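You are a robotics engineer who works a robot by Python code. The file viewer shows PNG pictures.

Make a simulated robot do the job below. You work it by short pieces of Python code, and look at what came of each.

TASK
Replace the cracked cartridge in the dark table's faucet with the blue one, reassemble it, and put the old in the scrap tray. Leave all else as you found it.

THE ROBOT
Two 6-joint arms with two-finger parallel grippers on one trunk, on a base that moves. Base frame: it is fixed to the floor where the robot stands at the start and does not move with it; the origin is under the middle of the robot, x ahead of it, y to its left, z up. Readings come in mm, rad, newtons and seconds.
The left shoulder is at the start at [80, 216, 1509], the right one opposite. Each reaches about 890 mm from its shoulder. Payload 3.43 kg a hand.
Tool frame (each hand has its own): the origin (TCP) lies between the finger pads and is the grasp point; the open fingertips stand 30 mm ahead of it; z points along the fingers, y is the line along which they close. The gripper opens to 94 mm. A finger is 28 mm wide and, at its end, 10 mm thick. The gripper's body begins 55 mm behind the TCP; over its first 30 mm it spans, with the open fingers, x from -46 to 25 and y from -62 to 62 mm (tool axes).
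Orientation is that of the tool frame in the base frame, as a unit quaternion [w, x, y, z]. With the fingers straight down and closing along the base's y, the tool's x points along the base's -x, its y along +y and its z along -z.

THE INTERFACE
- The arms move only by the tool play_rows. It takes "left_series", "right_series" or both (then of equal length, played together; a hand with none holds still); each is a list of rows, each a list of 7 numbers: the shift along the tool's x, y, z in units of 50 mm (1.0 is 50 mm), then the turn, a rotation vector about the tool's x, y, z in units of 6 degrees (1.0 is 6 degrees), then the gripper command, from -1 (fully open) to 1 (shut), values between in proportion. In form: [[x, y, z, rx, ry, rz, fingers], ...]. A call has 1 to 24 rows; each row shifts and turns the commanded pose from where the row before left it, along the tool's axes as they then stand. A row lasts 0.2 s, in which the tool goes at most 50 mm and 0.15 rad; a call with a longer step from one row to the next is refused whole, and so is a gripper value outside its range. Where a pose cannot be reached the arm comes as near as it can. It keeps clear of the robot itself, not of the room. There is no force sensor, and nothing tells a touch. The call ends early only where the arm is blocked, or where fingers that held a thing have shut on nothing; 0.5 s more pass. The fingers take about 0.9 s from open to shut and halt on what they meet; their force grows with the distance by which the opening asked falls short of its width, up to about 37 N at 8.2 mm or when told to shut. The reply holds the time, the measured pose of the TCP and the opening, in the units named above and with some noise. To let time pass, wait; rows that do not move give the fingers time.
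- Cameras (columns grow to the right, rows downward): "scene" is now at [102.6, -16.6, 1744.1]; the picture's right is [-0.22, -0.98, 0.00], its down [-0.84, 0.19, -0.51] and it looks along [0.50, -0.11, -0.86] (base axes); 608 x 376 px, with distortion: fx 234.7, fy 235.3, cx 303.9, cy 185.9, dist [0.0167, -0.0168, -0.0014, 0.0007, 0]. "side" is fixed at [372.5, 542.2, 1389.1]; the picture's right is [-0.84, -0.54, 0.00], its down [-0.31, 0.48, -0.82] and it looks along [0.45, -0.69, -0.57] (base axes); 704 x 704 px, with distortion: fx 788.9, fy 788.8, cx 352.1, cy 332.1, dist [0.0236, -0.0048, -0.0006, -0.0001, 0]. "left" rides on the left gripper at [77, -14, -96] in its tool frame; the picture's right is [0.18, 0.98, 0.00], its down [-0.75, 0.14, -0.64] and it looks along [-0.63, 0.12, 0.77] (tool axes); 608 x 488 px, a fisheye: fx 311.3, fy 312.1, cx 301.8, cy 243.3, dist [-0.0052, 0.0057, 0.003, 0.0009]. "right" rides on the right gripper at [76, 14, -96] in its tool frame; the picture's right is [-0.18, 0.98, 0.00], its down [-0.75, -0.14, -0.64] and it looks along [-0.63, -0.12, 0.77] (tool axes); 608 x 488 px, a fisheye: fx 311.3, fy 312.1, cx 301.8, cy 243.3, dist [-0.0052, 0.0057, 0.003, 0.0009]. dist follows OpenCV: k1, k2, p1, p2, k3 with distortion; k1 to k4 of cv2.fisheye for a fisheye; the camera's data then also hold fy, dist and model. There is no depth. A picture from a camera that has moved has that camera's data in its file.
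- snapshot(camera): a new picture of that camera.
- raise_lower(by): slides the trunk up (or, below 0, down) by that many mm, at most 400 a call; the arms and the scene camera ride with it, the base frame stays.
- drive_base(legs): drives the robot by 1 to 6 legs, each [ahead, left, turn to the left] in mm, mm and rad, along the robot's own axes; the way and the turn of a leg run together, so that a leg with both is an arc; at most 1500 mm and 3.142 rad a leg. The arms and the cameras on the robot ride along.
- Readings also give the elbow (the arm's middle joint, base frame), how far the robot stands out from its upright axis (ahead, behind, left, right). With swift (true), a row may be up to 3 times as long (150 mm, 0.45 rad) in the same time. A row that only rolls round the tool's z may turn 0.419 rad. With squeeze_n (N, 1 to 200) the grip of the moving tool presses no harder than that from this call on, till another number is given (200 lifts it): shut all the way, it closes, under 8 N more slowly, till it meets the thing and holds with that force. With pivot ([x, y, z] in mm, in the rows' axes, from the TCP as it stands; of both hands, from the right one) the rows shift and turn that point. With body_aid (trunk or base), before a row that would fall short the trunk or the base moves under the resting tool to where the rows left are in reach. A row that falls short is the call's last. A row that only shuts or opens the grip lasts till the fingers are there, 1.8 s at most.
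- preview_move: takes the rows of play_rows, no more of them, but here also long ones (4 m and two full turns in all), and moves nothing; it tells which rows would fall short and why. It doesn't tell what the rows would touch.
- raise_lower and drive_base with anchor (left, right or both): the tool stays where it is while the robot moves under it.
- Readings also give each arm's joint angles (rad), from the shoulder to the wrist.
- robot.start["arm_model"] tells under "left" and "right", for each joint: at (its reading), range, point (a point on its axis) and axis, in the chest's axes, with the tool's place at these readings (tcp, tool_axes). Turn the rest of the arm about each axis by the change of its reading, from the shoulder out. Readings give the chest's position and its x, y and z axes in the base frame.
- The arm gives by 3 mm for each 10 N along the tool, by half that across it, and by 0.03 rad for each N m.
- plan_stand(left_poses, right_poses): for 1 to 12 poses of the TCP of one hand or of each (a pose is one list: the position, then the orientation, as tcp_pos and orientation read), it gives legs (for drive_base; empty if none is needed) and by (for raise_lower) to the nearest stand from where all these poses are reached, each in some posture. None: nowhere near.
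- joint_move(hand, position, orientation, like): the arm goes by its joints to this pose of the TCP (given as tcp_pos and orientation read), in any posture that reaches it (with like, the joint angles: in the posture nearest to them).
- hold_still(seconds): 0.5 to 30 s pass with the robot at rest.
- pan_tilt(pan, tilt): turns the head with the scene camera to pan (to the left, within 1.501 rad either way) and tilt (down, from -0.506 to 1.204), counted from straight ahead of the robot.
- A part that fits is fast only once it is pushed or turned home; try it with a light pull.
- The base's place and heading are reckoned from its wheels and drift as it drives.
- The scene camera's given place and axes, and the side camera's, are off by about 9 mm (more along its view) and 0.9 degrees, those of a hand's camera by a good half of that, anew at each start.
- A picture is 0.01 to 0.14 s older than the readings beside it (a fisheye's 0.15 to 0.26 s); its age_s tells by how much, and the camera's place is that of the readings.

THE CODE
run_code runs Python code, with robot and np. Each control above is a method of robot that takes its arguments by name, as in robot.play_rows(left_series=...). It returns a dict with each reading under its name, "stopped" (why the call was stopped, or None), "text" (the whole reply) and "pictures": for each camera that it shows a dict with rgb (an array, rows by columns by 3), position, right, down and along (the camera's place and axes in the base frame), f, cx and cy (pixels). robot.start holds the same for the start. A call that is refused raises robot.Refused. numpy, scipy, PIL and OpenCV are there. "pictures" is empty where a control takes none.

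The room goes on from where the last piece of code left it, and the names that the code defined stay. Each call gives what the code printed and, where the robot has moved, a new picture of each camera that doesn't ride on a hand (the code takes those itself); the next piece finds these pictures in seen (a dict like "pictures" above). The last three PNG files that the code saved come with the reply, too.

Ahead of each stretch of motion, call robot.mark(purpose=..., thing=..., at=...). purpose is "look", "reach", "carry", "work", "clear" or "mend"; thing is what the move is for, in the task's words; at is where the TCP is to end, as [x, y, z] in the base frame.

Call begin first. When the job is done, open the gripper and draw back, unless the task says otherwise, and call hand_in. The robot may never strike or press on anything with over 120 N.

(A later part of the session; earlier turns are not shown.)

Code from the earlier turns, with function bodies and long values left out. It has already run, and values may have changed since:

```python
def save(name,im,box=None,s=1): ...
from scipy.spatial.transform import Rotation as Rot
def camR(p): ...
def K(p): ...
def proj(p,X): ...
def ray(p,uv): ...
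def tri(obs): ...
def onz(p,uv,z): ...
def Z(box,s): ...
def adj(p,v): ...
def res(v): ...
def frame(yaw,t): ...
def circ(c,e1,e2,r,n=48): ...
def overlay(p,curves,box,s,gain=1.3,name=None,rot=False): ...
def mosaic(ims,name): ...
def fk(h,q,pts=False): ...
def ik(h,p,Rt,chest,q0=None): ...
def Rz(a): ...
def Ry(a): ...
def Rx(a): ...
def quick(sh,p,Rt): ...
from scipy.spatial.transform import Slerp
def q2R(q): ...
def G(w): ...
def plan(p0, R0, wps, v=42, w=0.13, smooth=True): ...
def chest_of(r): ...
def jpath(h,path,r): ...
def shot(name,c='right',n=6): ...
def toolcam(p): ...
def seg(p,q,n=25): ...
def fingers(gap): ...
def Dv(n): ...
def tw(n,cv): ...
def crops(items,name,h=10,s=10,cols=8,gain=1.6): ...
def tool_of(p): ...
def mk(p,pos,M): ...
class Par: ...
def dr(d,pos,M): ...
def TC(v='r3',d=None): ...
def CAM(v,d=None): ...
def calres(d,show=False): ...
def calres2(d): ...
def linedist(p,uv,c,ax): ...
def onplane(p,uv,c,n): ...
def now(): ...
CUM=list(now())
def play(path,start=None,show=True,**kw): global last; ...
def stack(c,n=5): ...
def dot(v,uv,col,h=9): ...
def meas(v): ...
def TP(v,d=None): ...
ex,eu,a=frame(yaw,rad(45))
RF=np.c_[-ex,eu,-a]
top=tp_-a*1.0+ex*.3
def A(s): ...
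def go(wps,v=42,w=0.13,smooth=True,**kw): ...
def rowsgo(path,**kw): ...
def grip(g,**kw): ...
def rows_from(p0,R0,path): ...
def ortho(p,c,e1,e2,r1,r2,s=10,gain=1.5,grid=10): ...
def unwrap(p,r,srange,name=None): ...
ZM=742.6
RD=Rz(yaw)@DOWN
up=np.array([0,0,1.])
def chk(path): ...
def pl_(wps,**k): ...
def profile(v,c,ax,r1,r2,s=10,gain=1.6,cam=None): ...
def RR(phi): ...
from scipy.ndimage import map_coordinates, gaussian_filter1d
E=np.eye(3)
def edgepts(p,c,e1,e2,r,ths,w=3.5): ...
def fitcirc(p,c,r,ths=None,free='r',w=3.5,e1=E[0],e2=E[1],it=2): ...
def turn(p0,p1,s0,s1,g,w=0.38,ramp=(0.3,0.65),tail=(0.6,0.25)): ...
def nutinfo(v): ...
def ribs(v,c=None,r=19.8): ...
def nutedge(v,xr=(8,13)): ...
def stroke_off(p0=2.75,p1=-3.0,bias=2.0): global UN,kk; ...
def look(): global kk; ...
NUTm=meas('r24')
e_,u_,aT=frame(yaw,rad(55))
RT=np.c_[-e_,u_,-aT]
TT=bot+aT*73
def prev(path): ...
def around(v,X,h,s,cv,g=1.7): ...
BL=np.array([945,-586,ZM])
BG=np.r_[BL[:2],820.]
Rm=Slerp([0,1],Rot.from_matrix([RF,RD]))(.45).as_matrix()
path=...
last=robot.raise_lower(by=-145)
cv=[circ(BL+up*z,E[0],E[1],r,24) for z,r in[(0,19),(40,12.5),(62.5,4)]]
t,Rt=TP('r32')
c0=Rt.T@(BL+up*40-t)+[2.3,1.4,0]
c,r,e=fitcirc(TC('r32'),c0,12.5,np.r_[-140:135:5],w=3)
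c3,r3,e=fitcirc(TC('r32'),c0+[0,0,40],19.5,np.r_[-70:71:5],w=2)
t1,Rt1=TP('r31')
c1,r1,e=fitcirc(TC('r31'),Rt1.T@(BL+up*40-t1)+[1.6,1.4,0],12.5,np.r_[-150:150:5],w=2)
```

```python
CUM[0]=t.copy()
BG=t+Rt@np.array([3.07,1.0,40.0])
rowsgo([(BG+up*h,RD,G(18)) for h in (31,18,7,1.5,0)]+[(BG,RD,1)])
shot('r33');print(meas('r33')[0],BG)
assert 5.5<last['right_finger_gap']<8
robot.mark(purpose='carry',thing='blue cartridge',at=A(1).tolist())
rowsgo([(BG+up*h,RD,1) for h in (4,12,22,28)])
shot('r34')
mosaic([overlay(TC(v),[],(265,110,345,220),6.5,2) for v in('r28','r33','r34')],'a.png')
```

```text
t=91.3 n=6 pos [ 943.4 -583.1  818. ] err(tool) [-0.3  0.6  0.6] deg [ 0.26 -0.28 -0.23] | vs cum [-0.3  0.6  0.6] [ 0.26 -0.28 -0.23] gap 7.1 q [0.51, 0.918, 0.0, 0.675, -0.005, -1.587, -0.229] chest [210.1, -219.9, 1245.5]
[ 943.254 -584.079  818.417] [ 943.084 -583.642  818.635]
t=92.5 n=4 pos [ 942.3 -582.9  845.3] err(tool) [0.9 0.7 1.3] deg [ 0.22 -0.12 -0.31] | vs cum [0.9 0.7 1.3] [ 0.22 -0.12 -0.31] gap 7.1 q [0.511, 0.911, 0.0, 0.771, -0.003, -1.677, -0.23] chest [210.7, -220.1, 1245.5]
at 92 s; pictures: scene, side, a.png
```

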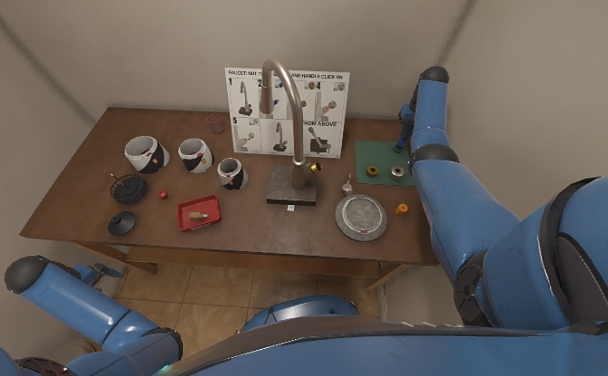

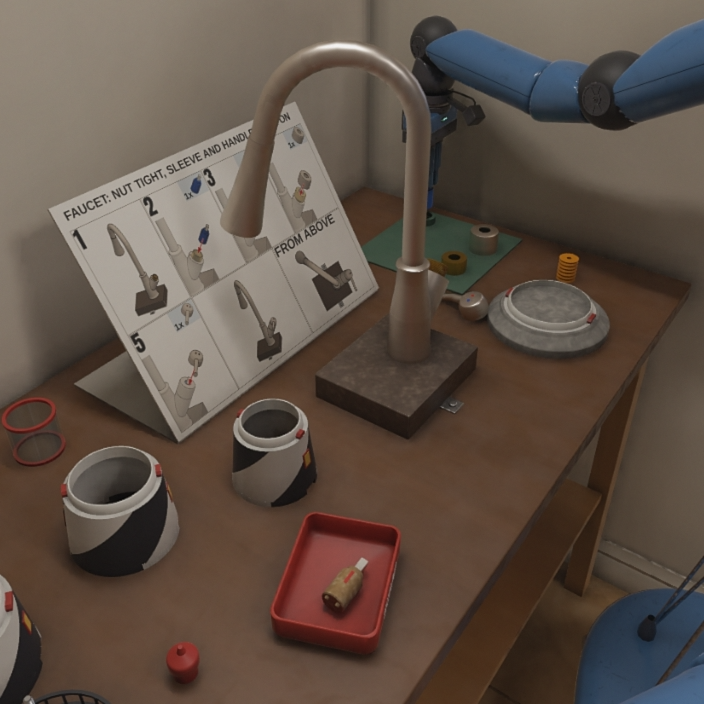

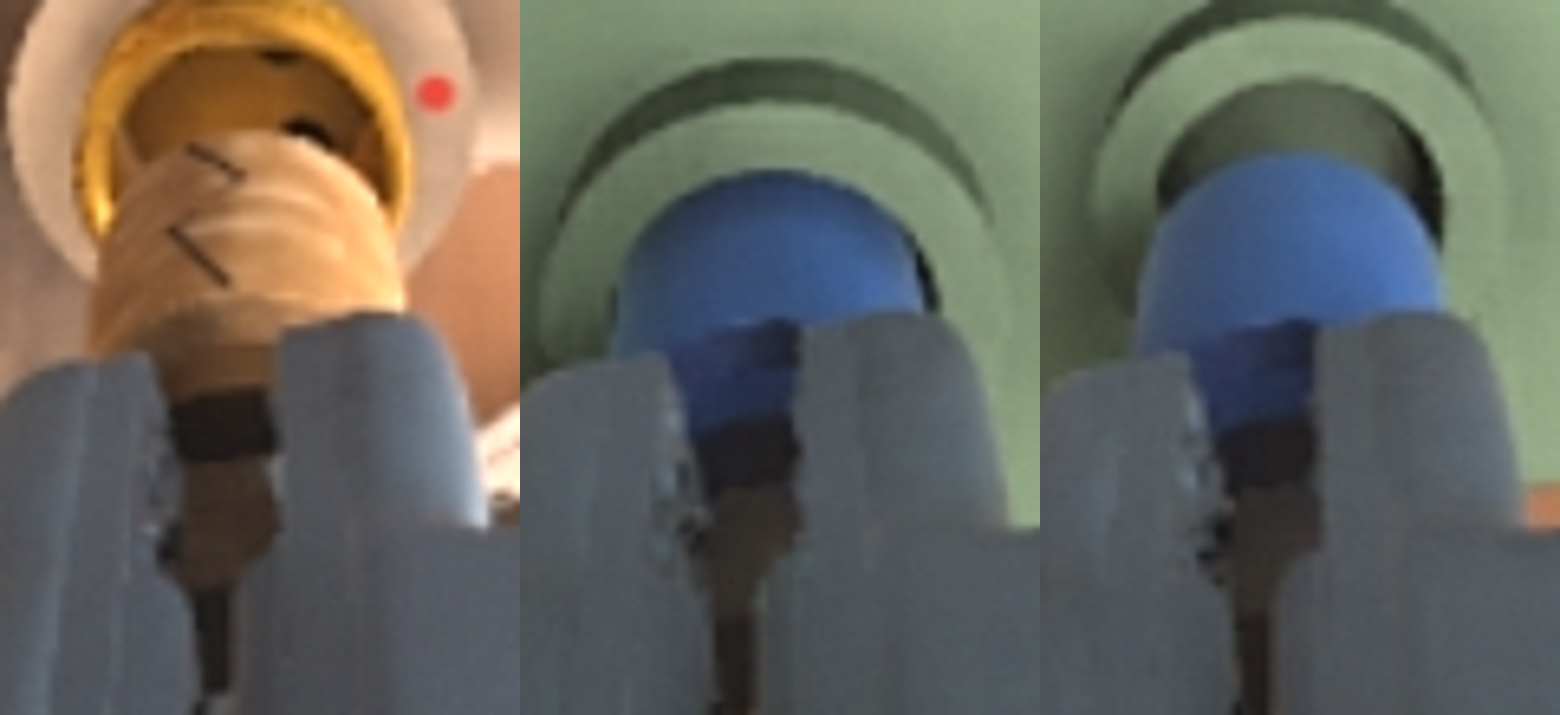

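```python
last=robot.raise_lower(by=145);CUM[0]=CUM[0]+up*145
shot('r35');print(meas('r35')[0]-CUM[0],last['chest position'])
CUM[0]=CUM[0]+(meas('r35')[0]-CUM[0])*.6
path=pl_([(A(62)+ex*12,RF,1,38),(A(46),RF,1,12)])
assert chk(path)
rowsgo(path)
shot('r36');shot('d36','side')
print(RF.T@(meas('r36')[0]-top))
for v in('r28','r36'):
    print(v,'rim',fitcirc(TC(v),[0,0,111],23.9,np.r_[-110:111:5],w=5,free='z'),fitcirc(TC(v),[0,0,111],23.9,np.r_[-110:111:5],w=5,free='n'),'bottom',fitcirc(TC(v),[0,0,72.5],12.5,np.r_[-70:86:5],w=3.5,free='n'))
print(fitcirc(TC('r35'),[0,0,72.5],12.5,np.r_[-70:86:5],w=3.5,free='n'))
mosaic([overlay(TC(v),[],(250,80,360,220),7,1.8) for v in('r28','r36')],'a.png');mosaic([profile(v,top,a,(-35,35),(-70,30),10) for v in('d28','d36')],'b.png')
```

```text
[-0.105 -0.914 -2.629] [210.7, -221.1, 1390.4]
n 12 wrist -1.95 roll -0.22 0.14 elbow q 0.85 err 0.0 elbow z 1039.0
t=97.6 n=12 pos [ 756.3 -320.6  944.6] err(tool) [-1.5  0.7 -0.4] deg [-0.01 -0.09 -0.2 ] | vs cum [-1.5  0.7 -0.4] [-0.01 -0.09 -0.2 ] gap 7.1 q [0.365, 0.166, 0.0, 1.672, 0.813, -1.813, 0.134] chest [210.1, -219.8, 1390.2]
[ -0.804  -0.658 -46.255]
r28 rim (array([  0.36,  -0.83, 110.98]), 23.9, 0.06) (array([  0.35,  -0.83, 111.  ]), 23.9, 0.06) bottom (array([ 0.6 , -0.25, 72.5 ]), 12.5, 0.1)
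r36 rim (array([ -1.14,   0.24, 108.97]), 23.9, 0.06) (array([ -1.56,   0.05, 111.  ]), 23.9, 0.1) bottom (array([-1.35, -0.08, 72.5 ]), 12.5, 0.08)
(array([-1.63, -0.32, 72.5 ]), 12.5, 0.06)
at 98 s; pictures: scene, side, a.png, b.png
```

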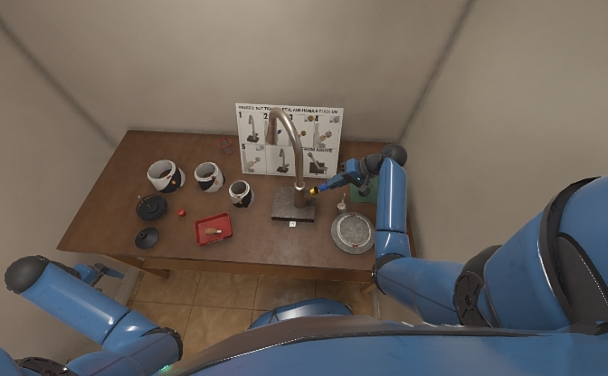

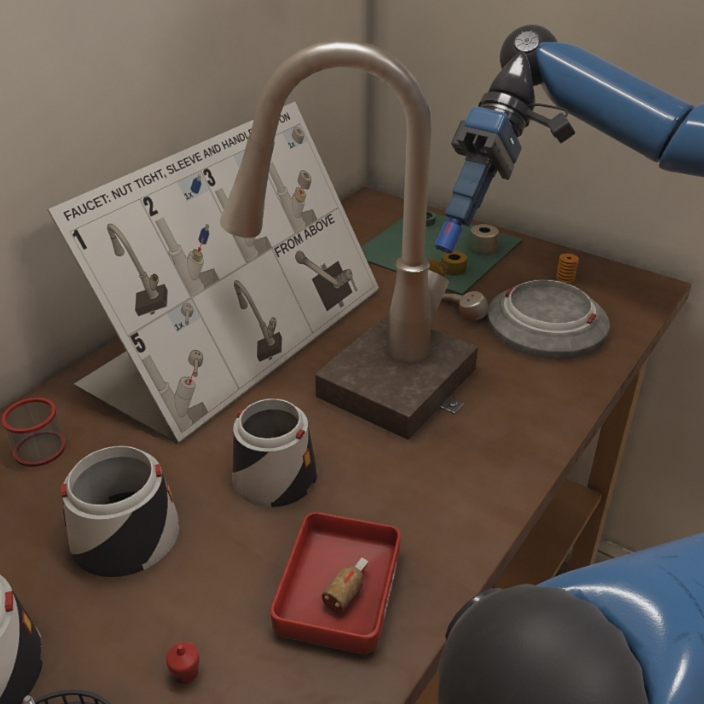

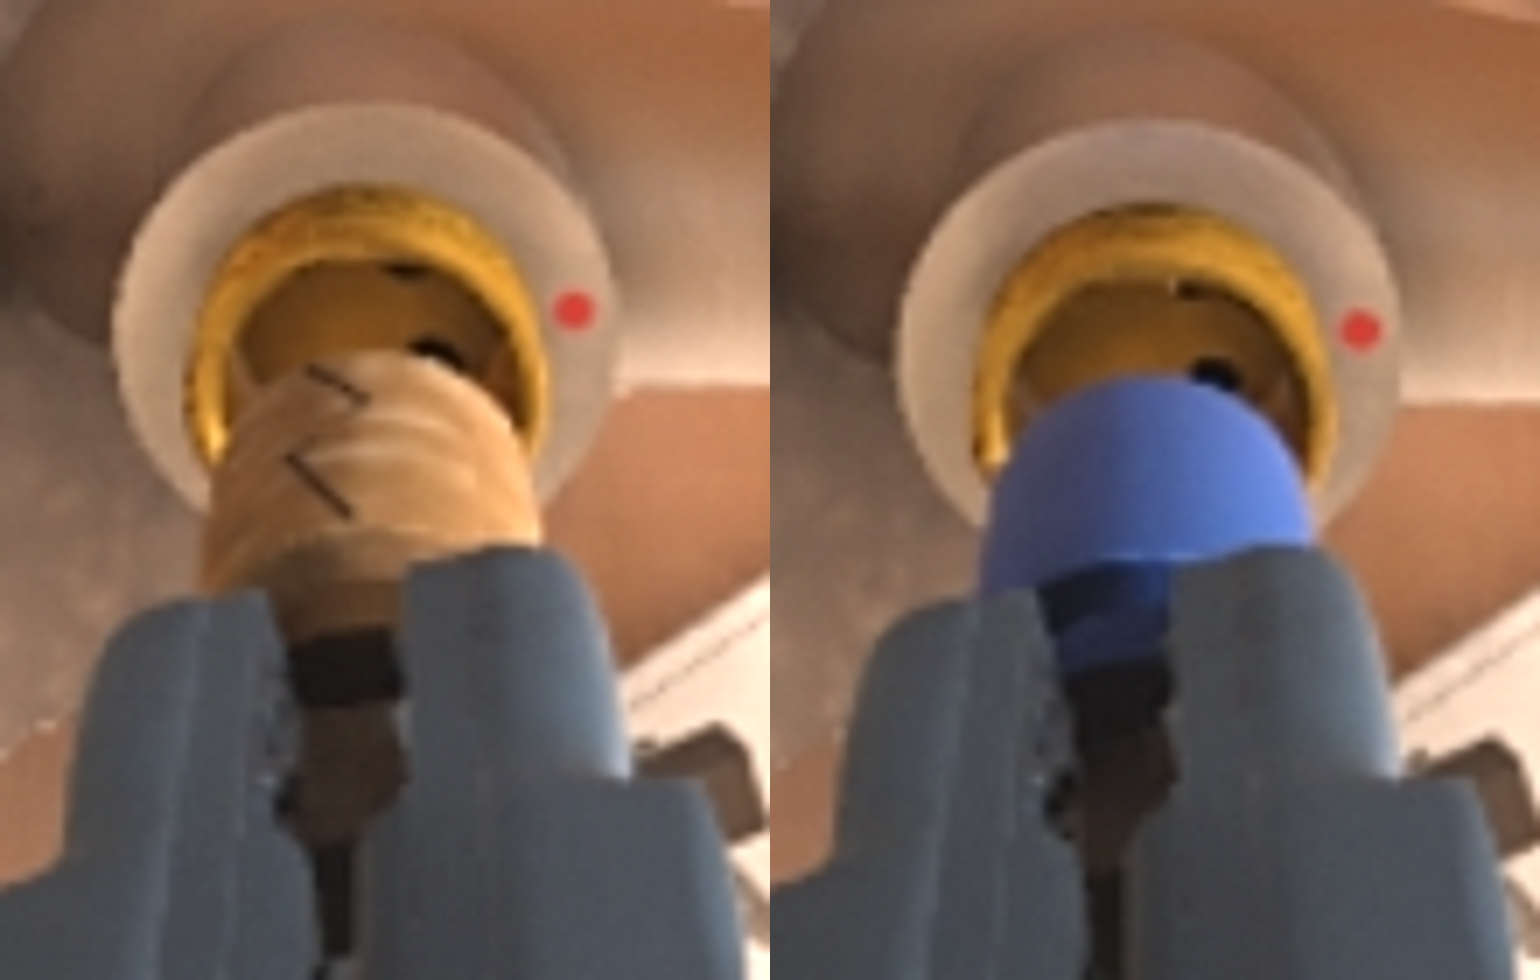

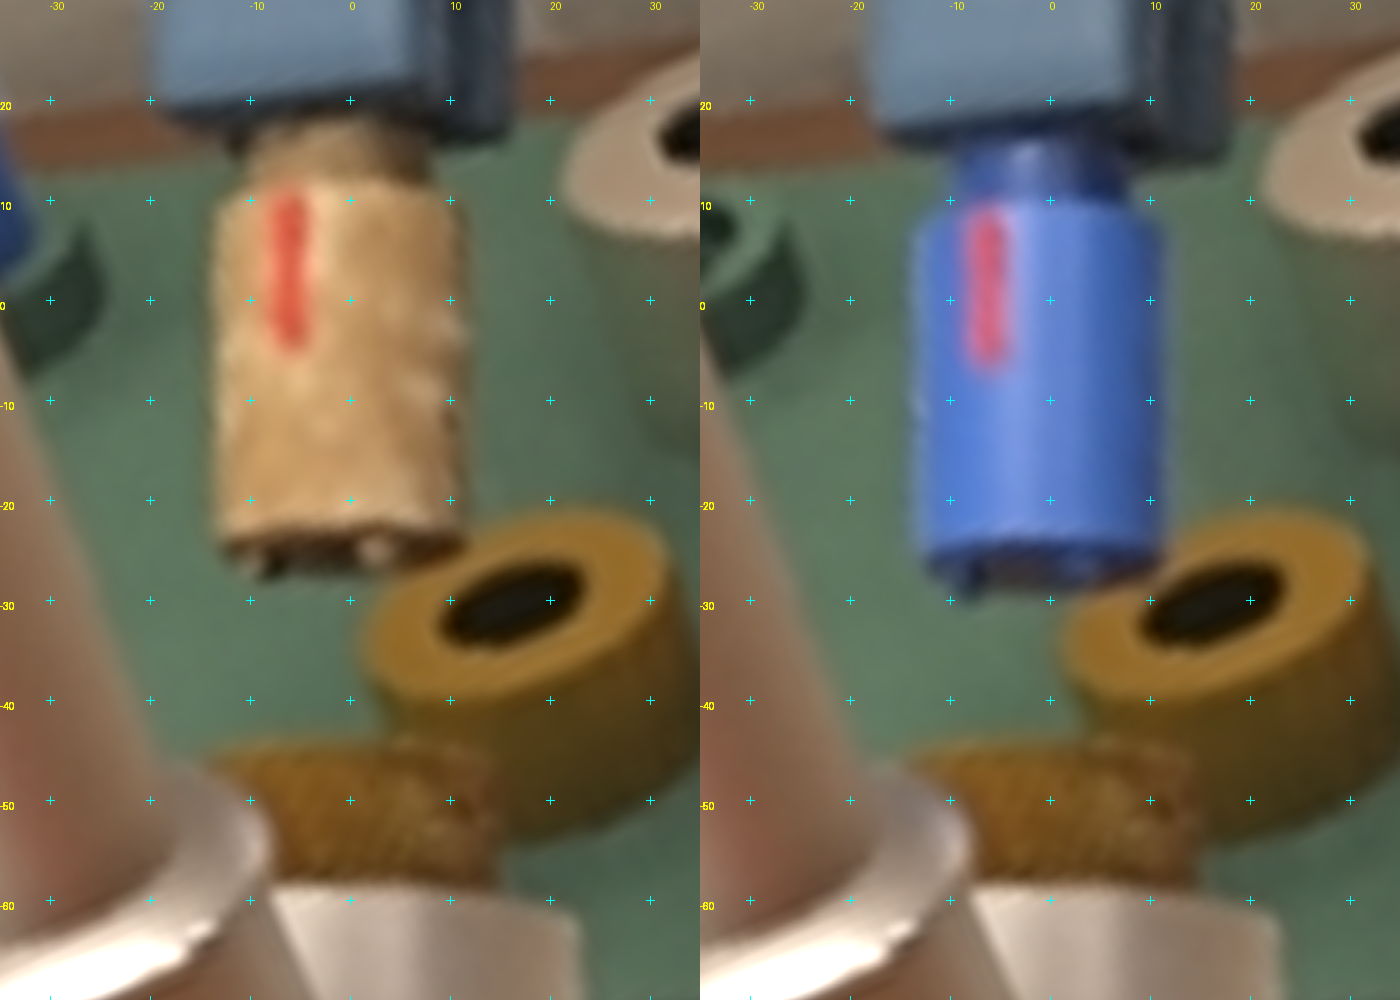

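```python
CUM[0]=CUM[0]-RF@np.array([0.3,0.3,0])
robot.mark(purpose='work',thing='blue cartridge',at=A(1).tolist())
rowsgo([(A(s),RF,1) for s in (42,35,30,27,24,21,18)])
shot('r37');shot('d37','side')
c,r,e=fitcirc(TC('r37'),[-1,0,81],23.9,np.r_[-110:111:5],w=5,free='z');print(c,e,RF.T@(meas('r37')[0]-top))
if (meas('r37')[0]-top)@a<21 and c[2]<84:
    rowsgo([(A(s),RF,1) for s in (14,9,5,3,1,-.5,-2)])
shot('r38');shot('d38','side')
print(fitcirc(TC('r38'),[-1,0,65],23.9,np.r_[-100:101:5],w=5,free='z'),fitcirc(TC('r26'),[0,0,65],23.9,np.r_[-100:101:5],w=5,free='z'),RF.T@(meas('r38')[0]-top))
mosaic([overlay(TC(v),[],(250,80,360,240),5,1.8) for v in('r26','r37','r38')],'a.png');mosaic([profile(v,top,a,(-25,25),(-70,0),10) for v in('d26','d37','d38')],'b.png')
```

```text
t=99.4 n=7 pos [ 755.1 -300.   923.1] err(tool) [0.7 0.  1.3] deg [-0.02  0.14 -0.24] | vs cum [0.7 0.  1.3] [-0.02  0.14 -0.24] gap 7.1 q [0.316, 0.159, 0.0, 1.621, 0.799, -1.74, 0.126] chest [210.4, -219.7, 1390.1]
[-1.24 -0.42 80.9 ] 0.07 [  0.064  -0.448 -16.653]
t=101.1 n=7 pos [ 756.2 -289.9  912.3] err(tool) [ 0.1 -0.5 -3.9] deg [-0.26 -0.08 -0.35] | vs cum [ 0.1 -0.5 -3.9] [-0.26 -0.08 -0.35] gap 7.1 q [0.288, 0.155, 0.0, 1.588, 0.796, -1.693, 0.117] chest [209.4, -221.3, 1391.3]
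(array([-1.11, -0.48, 64.77]), 23.9, 0.06) (array([ 0.29, -0.47, 65.73]), 23.9, 0.05) [ 0.305 -0.251 -1.929]
at 101 s; pictures: scene, side, a.png, b.png
```

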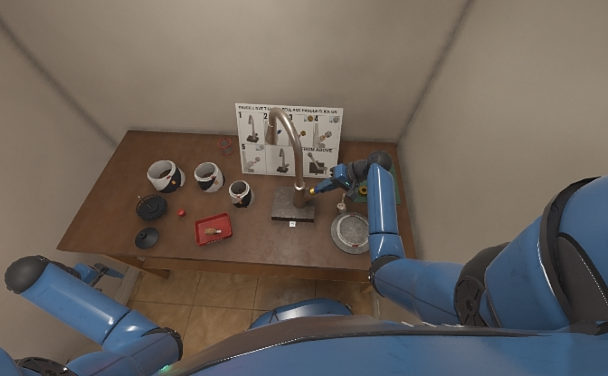

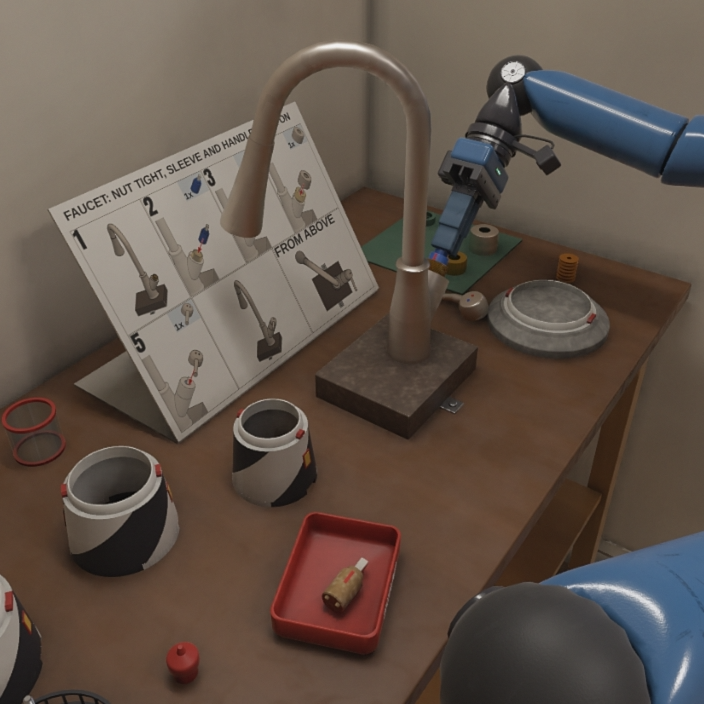

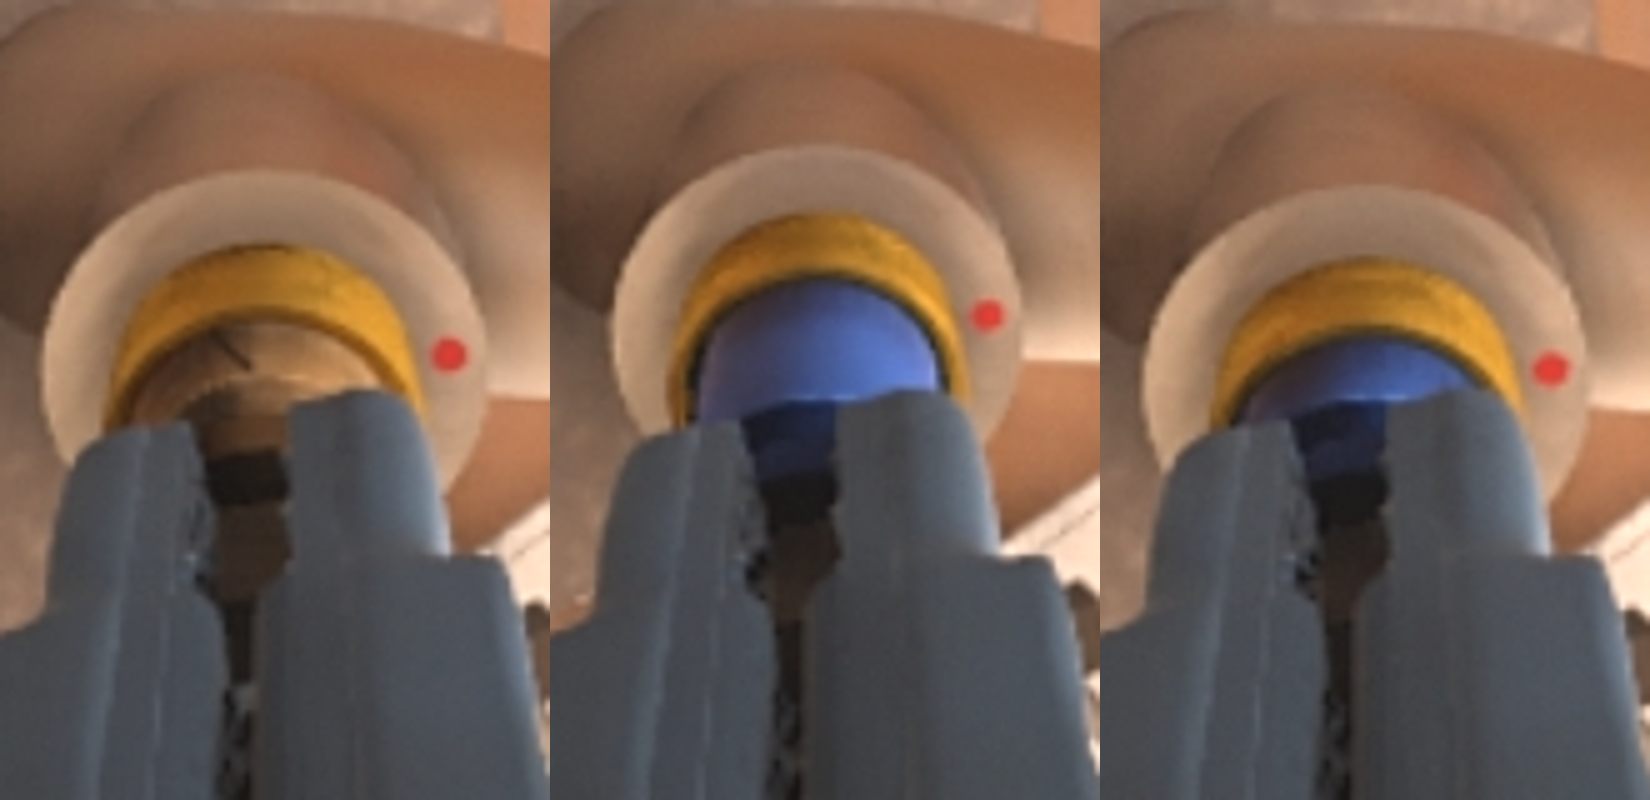

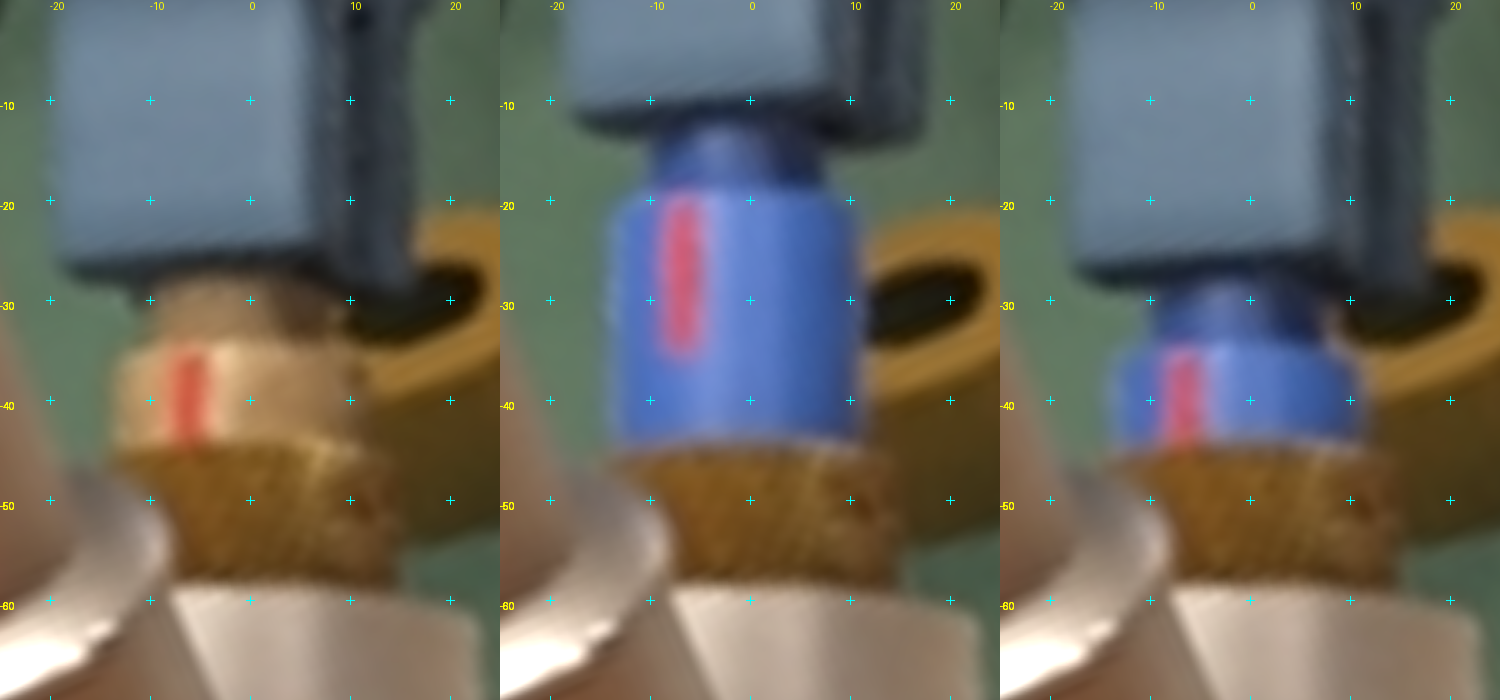

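```python
rowsgo([(A(s),RF,1) for s in (-3.5,-4.5,-4.5,-1,2,3.3)])
shot('r39');shot('d39','side')
print(fitcirc(TC('r39'),[-1,0,65],23.9,np.r_[-100:101:5],w=5,free='z'),RF.T@(meas('r39')[0]-top))
mosaic([profile(v,top,a,(-25,25),(-70,0),10) for v in('d23','d38','d39')],'b.png')
def redtop(v):
    b=np.cross(a,CAM(v)['position']-top);b/=np.linalg.norm(b)
    im=np.asarray(ortho(CAM(v),top,b,a,(-7.5,-5),(-42,-28),20,1.2,0)).astype(float).mean(1);f=gaussian_filter1d(im[:,0]-im[:,1],10,order=1);return -28-f.argmax()/20
print([redtop(v) for v in('d23','d26','d38','d39')])
```

```text
t=102.8 n=6 pos [ 756.5 -289.9  913.4] err(tool) [-0.2  0.3  0.7] deg [-0.04  0.08 -0.29] | vs cum [-0.2  0.3  0.7] [-0.04  0.08 -0.29] gap 7.1 q [0.291, 0.155, 0.0, 1.593, 0.794, -1.702, 0.119] chest [209.7, -220.5, 1389.6]
(array([-1.2 , -0.44, 65.79]), 23.9, 0.05) [-0.234  0.01  -3.132]
[np.float64(-35.35), np.float64(-35.15), np.float64(-35.2), np.float64(-34.05)]
at 103 s; pictures: scene, side, b.png
```

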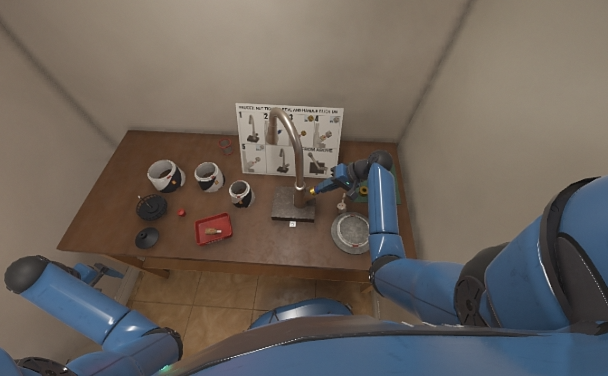

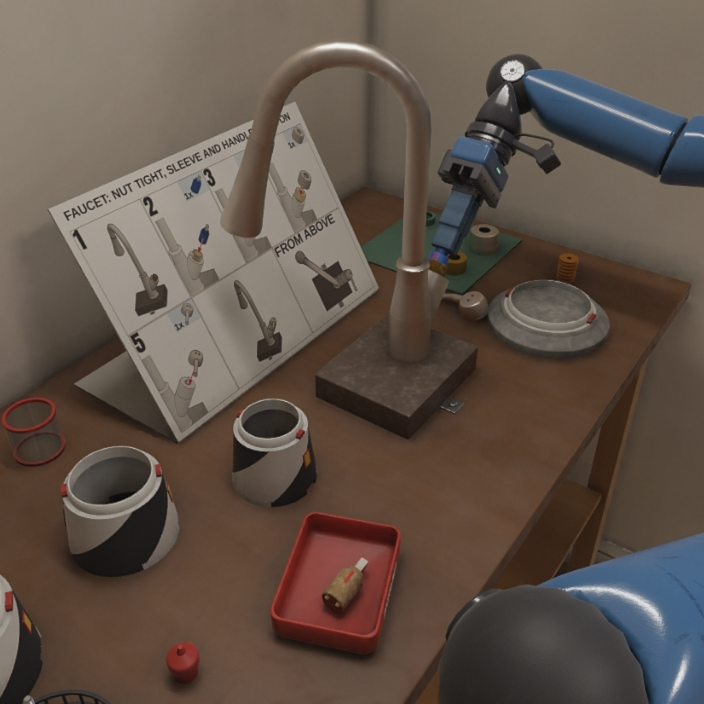

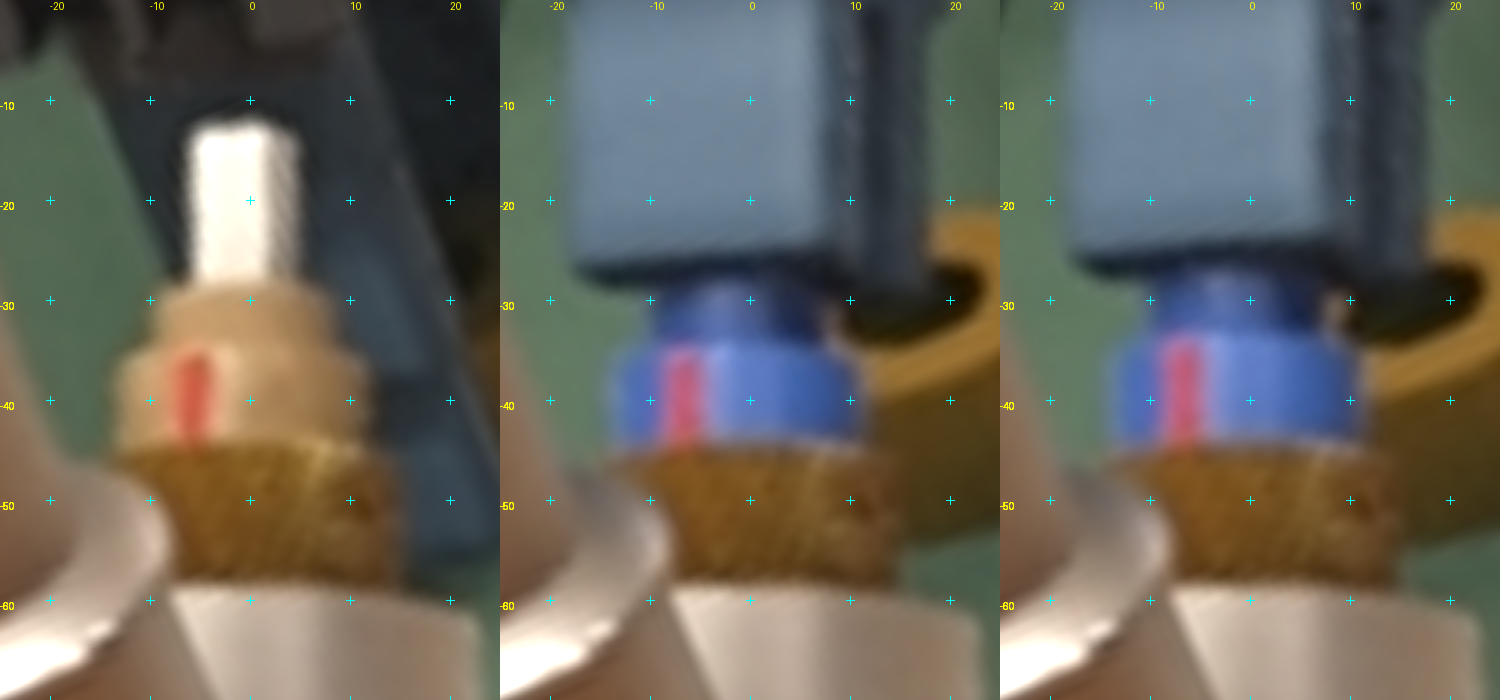

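```python
rowsgo([(A(s),RF,1) for s in (7,12,14,12,7,3,0,-2.5,-4,-4,-1,1)])
shot('d40','side');print(redtop('d40'));assert redtop('d40')<-34.9
robot.mark(purpose='clear',thing='blue cartridge',at=A(32).tolist())
rowsgo([(A(1),RF,G(24))]+[(A(s),RF,G(50)) for s in(6,15,24,28)])
shot('r41');shot('d41','side');print(redtop('d41'))
mosaic([overlay(TC(v),[],(245,80,365,220),6.5,1.7) for v in('r25','r41')],'a.png');mosaic([profile(v,top,a,(-25,25),(-70,0),12) for v in('d23','d41')],'b.png')
print(fitcirc(TC('r41'),[-1,0,92],23.9,np.r_[-110:111:5],w=5,free='z'))
assert redtop('d41')<-34.9
NG=NUTm[0]+RD@np.array([-0.8,-0.1,1.2])
robot.mark(purpose='reach',thing='faucet nut',at=NG.tolist())
path=pl_([(A(40),RF,G(50),14),(NG+up*55,RD,G(50),40),(NG+up*30,RD,G(50),18)])
assert chk(path)
rowsgo(path)
shot('r42');c,r,e=fitcirc(TC('r42'),[0,0,39.5],19.8,np.r_[0:360:6],w=6,free='z');print(c,e)
overlay(TC('r42'),[circ(c,E[0],E[1],r)],(225,80,385,260),5,2,'c.png')
```

```text
t=105.6 n=12 pos [ 755.1 -289.4  912.6] err(tool) [ 1.3  0.  -0.8] deg [-0.15 -0.21 -0.32] | vs cum [ 1.3  0.  -0.8] [-0.15 -0.21 -0.32] gap 7.1 q [0.291, 0.152, 0.0, 1.595, 0.796, -1.695, 0.117] chest [209.7, -220.7, 1389.6]
-35.35
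t=107.3 n=5 pos [ 754.7 -308.7  930.7] err(tool) [ 0.7 -0.8 -0.2] deg [-0.13 -0.08 -0.26] | vs cum [ 0.7 -0.8 -0.2] [-0.13 -0.08 -0.26] gap 50.1 q [0.337, 0.159, 0.0, 1.641, 0.806, -1.766, 0.126] chest [209.8, -220.7, 1389.6]
-35.25
(array([-1.1 ,  0.69, 89.51]), 23.9, 0.05)
n 10 wrist -1.81 roll -0.05 0.14 elbow q 1.08 err 0.0 elbow z 1038.0
t=109.8 n=10 pos [ 825.4 -460.5  804.8] err(tool) [2.4 1.7 0.6] deg [-0.1  -0.09  0.08] | vs cum [2.4 1.7 0.6] [-0.1  -0.09  0.08] gap 50.1 q [0.337, 0.403, 0.0, 1.087, 0.0, -1.489, -0.049] chest [209.9, -220.5, 1389.7]
[-3.12 -0.42 38.88] 0.04
at 110 s; pictures: scene, side, a.png, b.png, c.png
```

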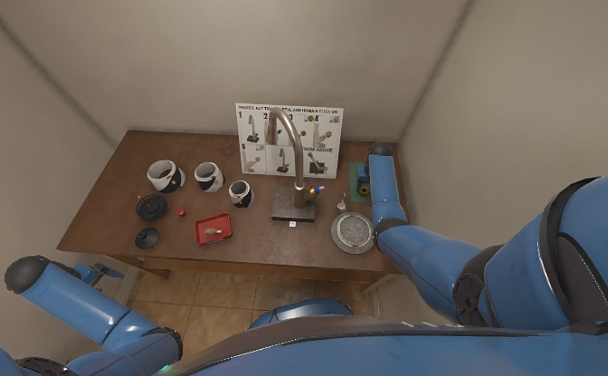

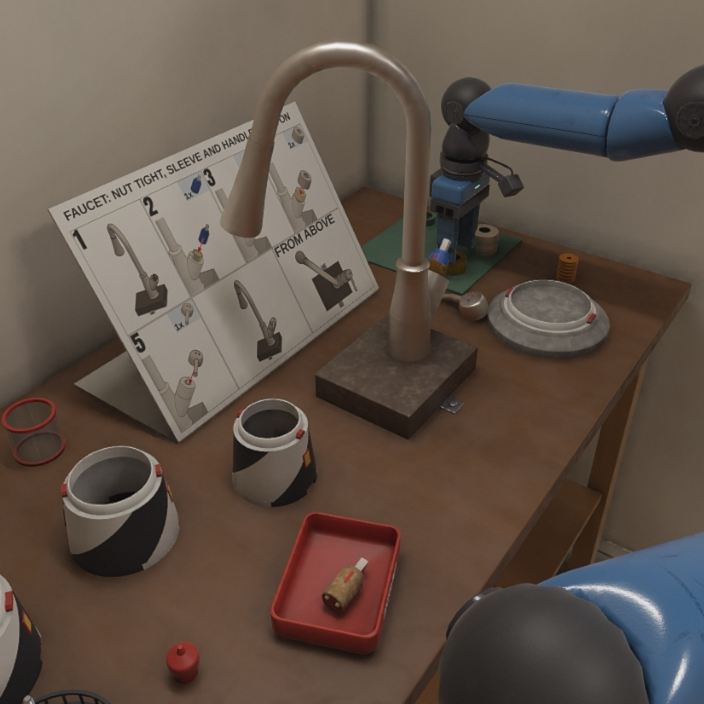

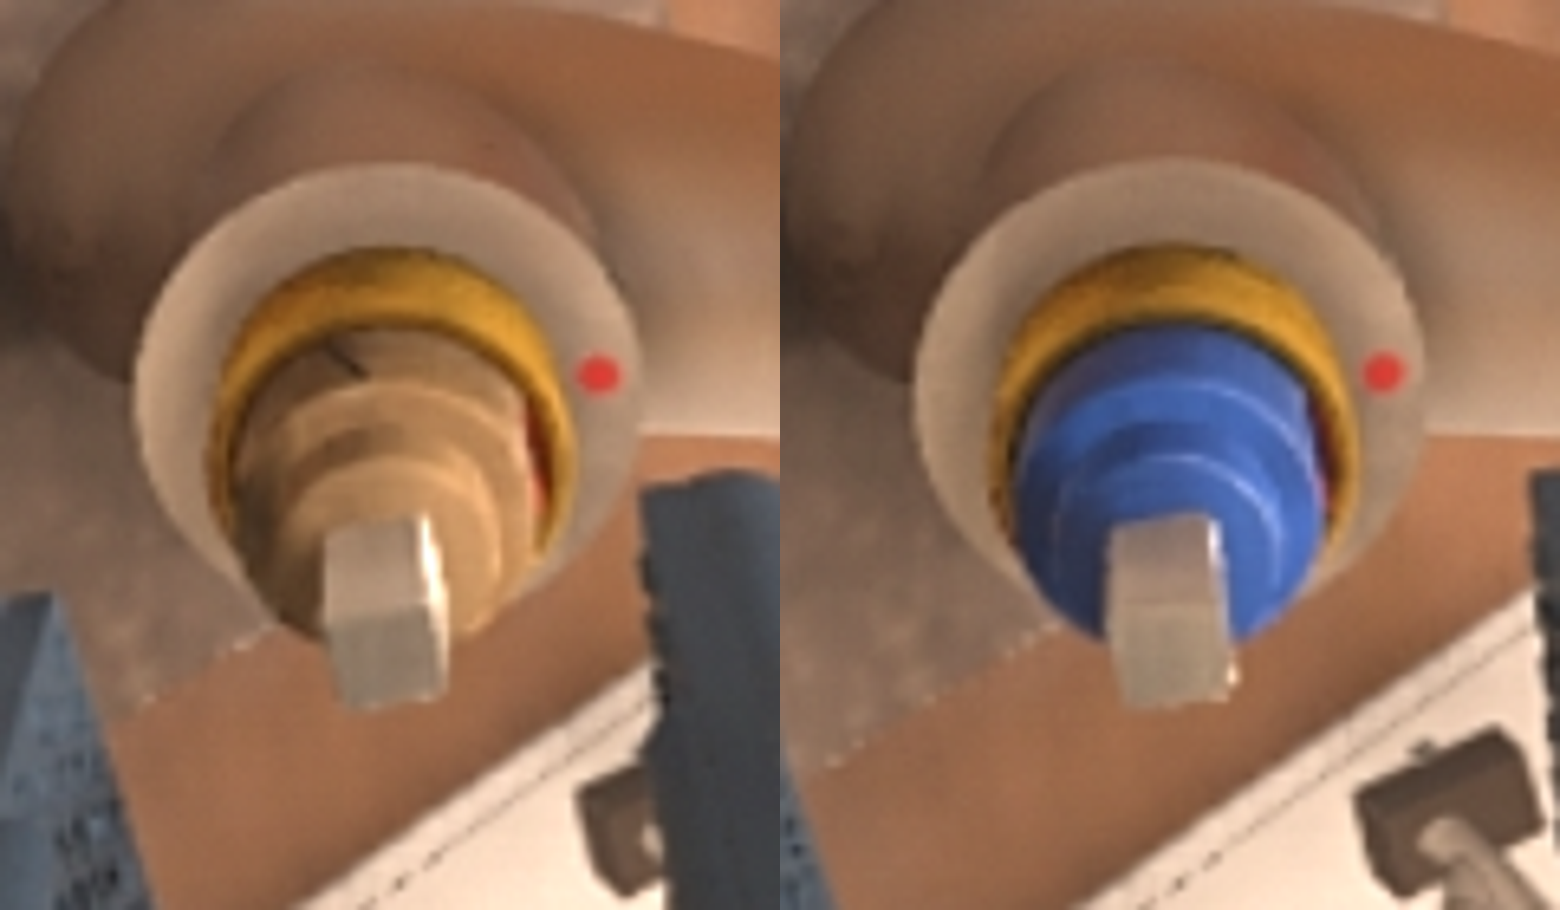

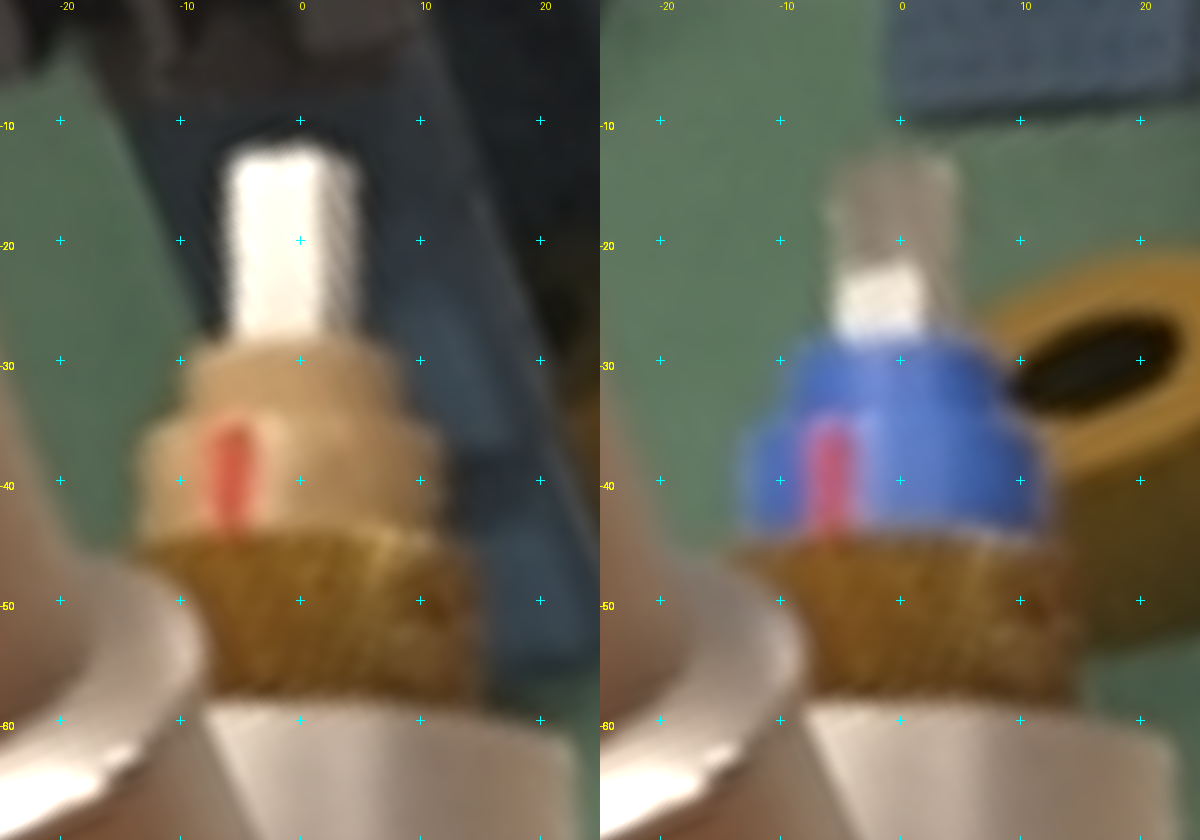

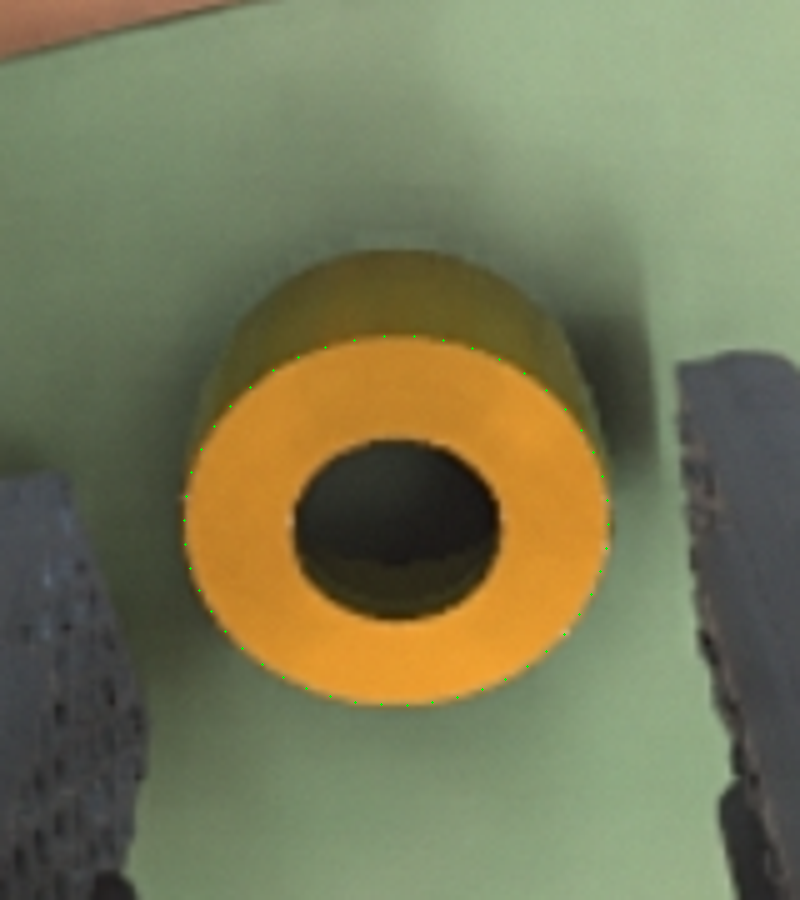

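```python
NG=CUM[0]+CUM[1]@(c-np.array([-0.4,-0.2,9.3]))
rowsgo([(NG+up*h,RD,G(48)) for h in (22,11,3,0)]+[(NG,RD,1)])
shot('r43');print(fitcirc(TC('r43'),[0,0,9],19.8,w=5,ths=np.r_[-70:71:6,110:251:6],free='z'))
assert abs(last['right_finger_gap']-39)<1
robot.mark(purpose='carry',thing='faucet nut',at=A(-18).tolist())
path=pl_([(NG+up*40,RD@Rz(-.2),1,20),(A(32),RR(-3.0),1,40)],w=.146)
assert chk(path)
rowsgo(path)
shot('r44');shot('d44','side')
cn=fitcirc(TC('r44'),[0,0,9],19.8,w=5,ths=np.r_[-70:71:6,110:251:6],free='z');print(cn,fitcirc(TC('r44'),cn[0]+[0,0,22.6],19.8,w=3,ths=np.r_[-50:56:5],free='n'))
sm=(meas('r44')[0]-top)@a
cr=fitcirc(TC('r44'),[0,0,63+sm],23.9,np.r_[-80:81:5],w=6,free='n');print(cr,sm,RR(-3).T@(meas('r44')[0]-top))
mosaic([overlay(TC('r44'),[circ(cr[0],E[0],E[1],23.9)],(235,80,375,270),5,1.7),profile('d44',top,a,(-35,35),(-70,30),10)],'a.png')
```

```text
t=111.8 n=5 pos [ 830.9 -460.2  774.7] err(tool) [-0.3  2.4  1.1] deg [-0.05  0.06  0.09] | vs cum [-0.3  2.4  1.1] [-0.05  0.06  0.09] gap 38.5 q [0.333, 0.454, 0.0, 0.913, 0.0, -1.367, -0.045] chest [209.9, -220.6, 1389.6]
(array([ 2.54, -0.15,  9.37]), 19.8, 0.06)
n 23 wrist -1.78 roll -2.86 -0.09 elbow q 0.96 err 0.0 elbow z 1031.0
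t=116.9 n=23 pos [ 754.4 -311.9  932.4] err(tool) [-0.6  2.   0.2] deg [ 0.2   0.31 -0.15] | vs cum [-0.6  2.   0.2] [ 0.2   0.31 -0.15] gap 38.5 q [0.344, 0.157, 0.0, 1.655, 0.808, -1.775, -2.871] chest [210.0, -220.6, 1389.6]
(array([ 2.26, -0.16,  9.82]), 19.8, 0.05) (array([ 2.84, -0.18, 32.42]), 19.8, 0.13)
(array([ 0.43, -0.86, 94.86]), 23.9, 0.07) 31.859358632842444 [ -0.459   1.677 -31.859]
at 117 s; pictures: scene, side, a.png
```

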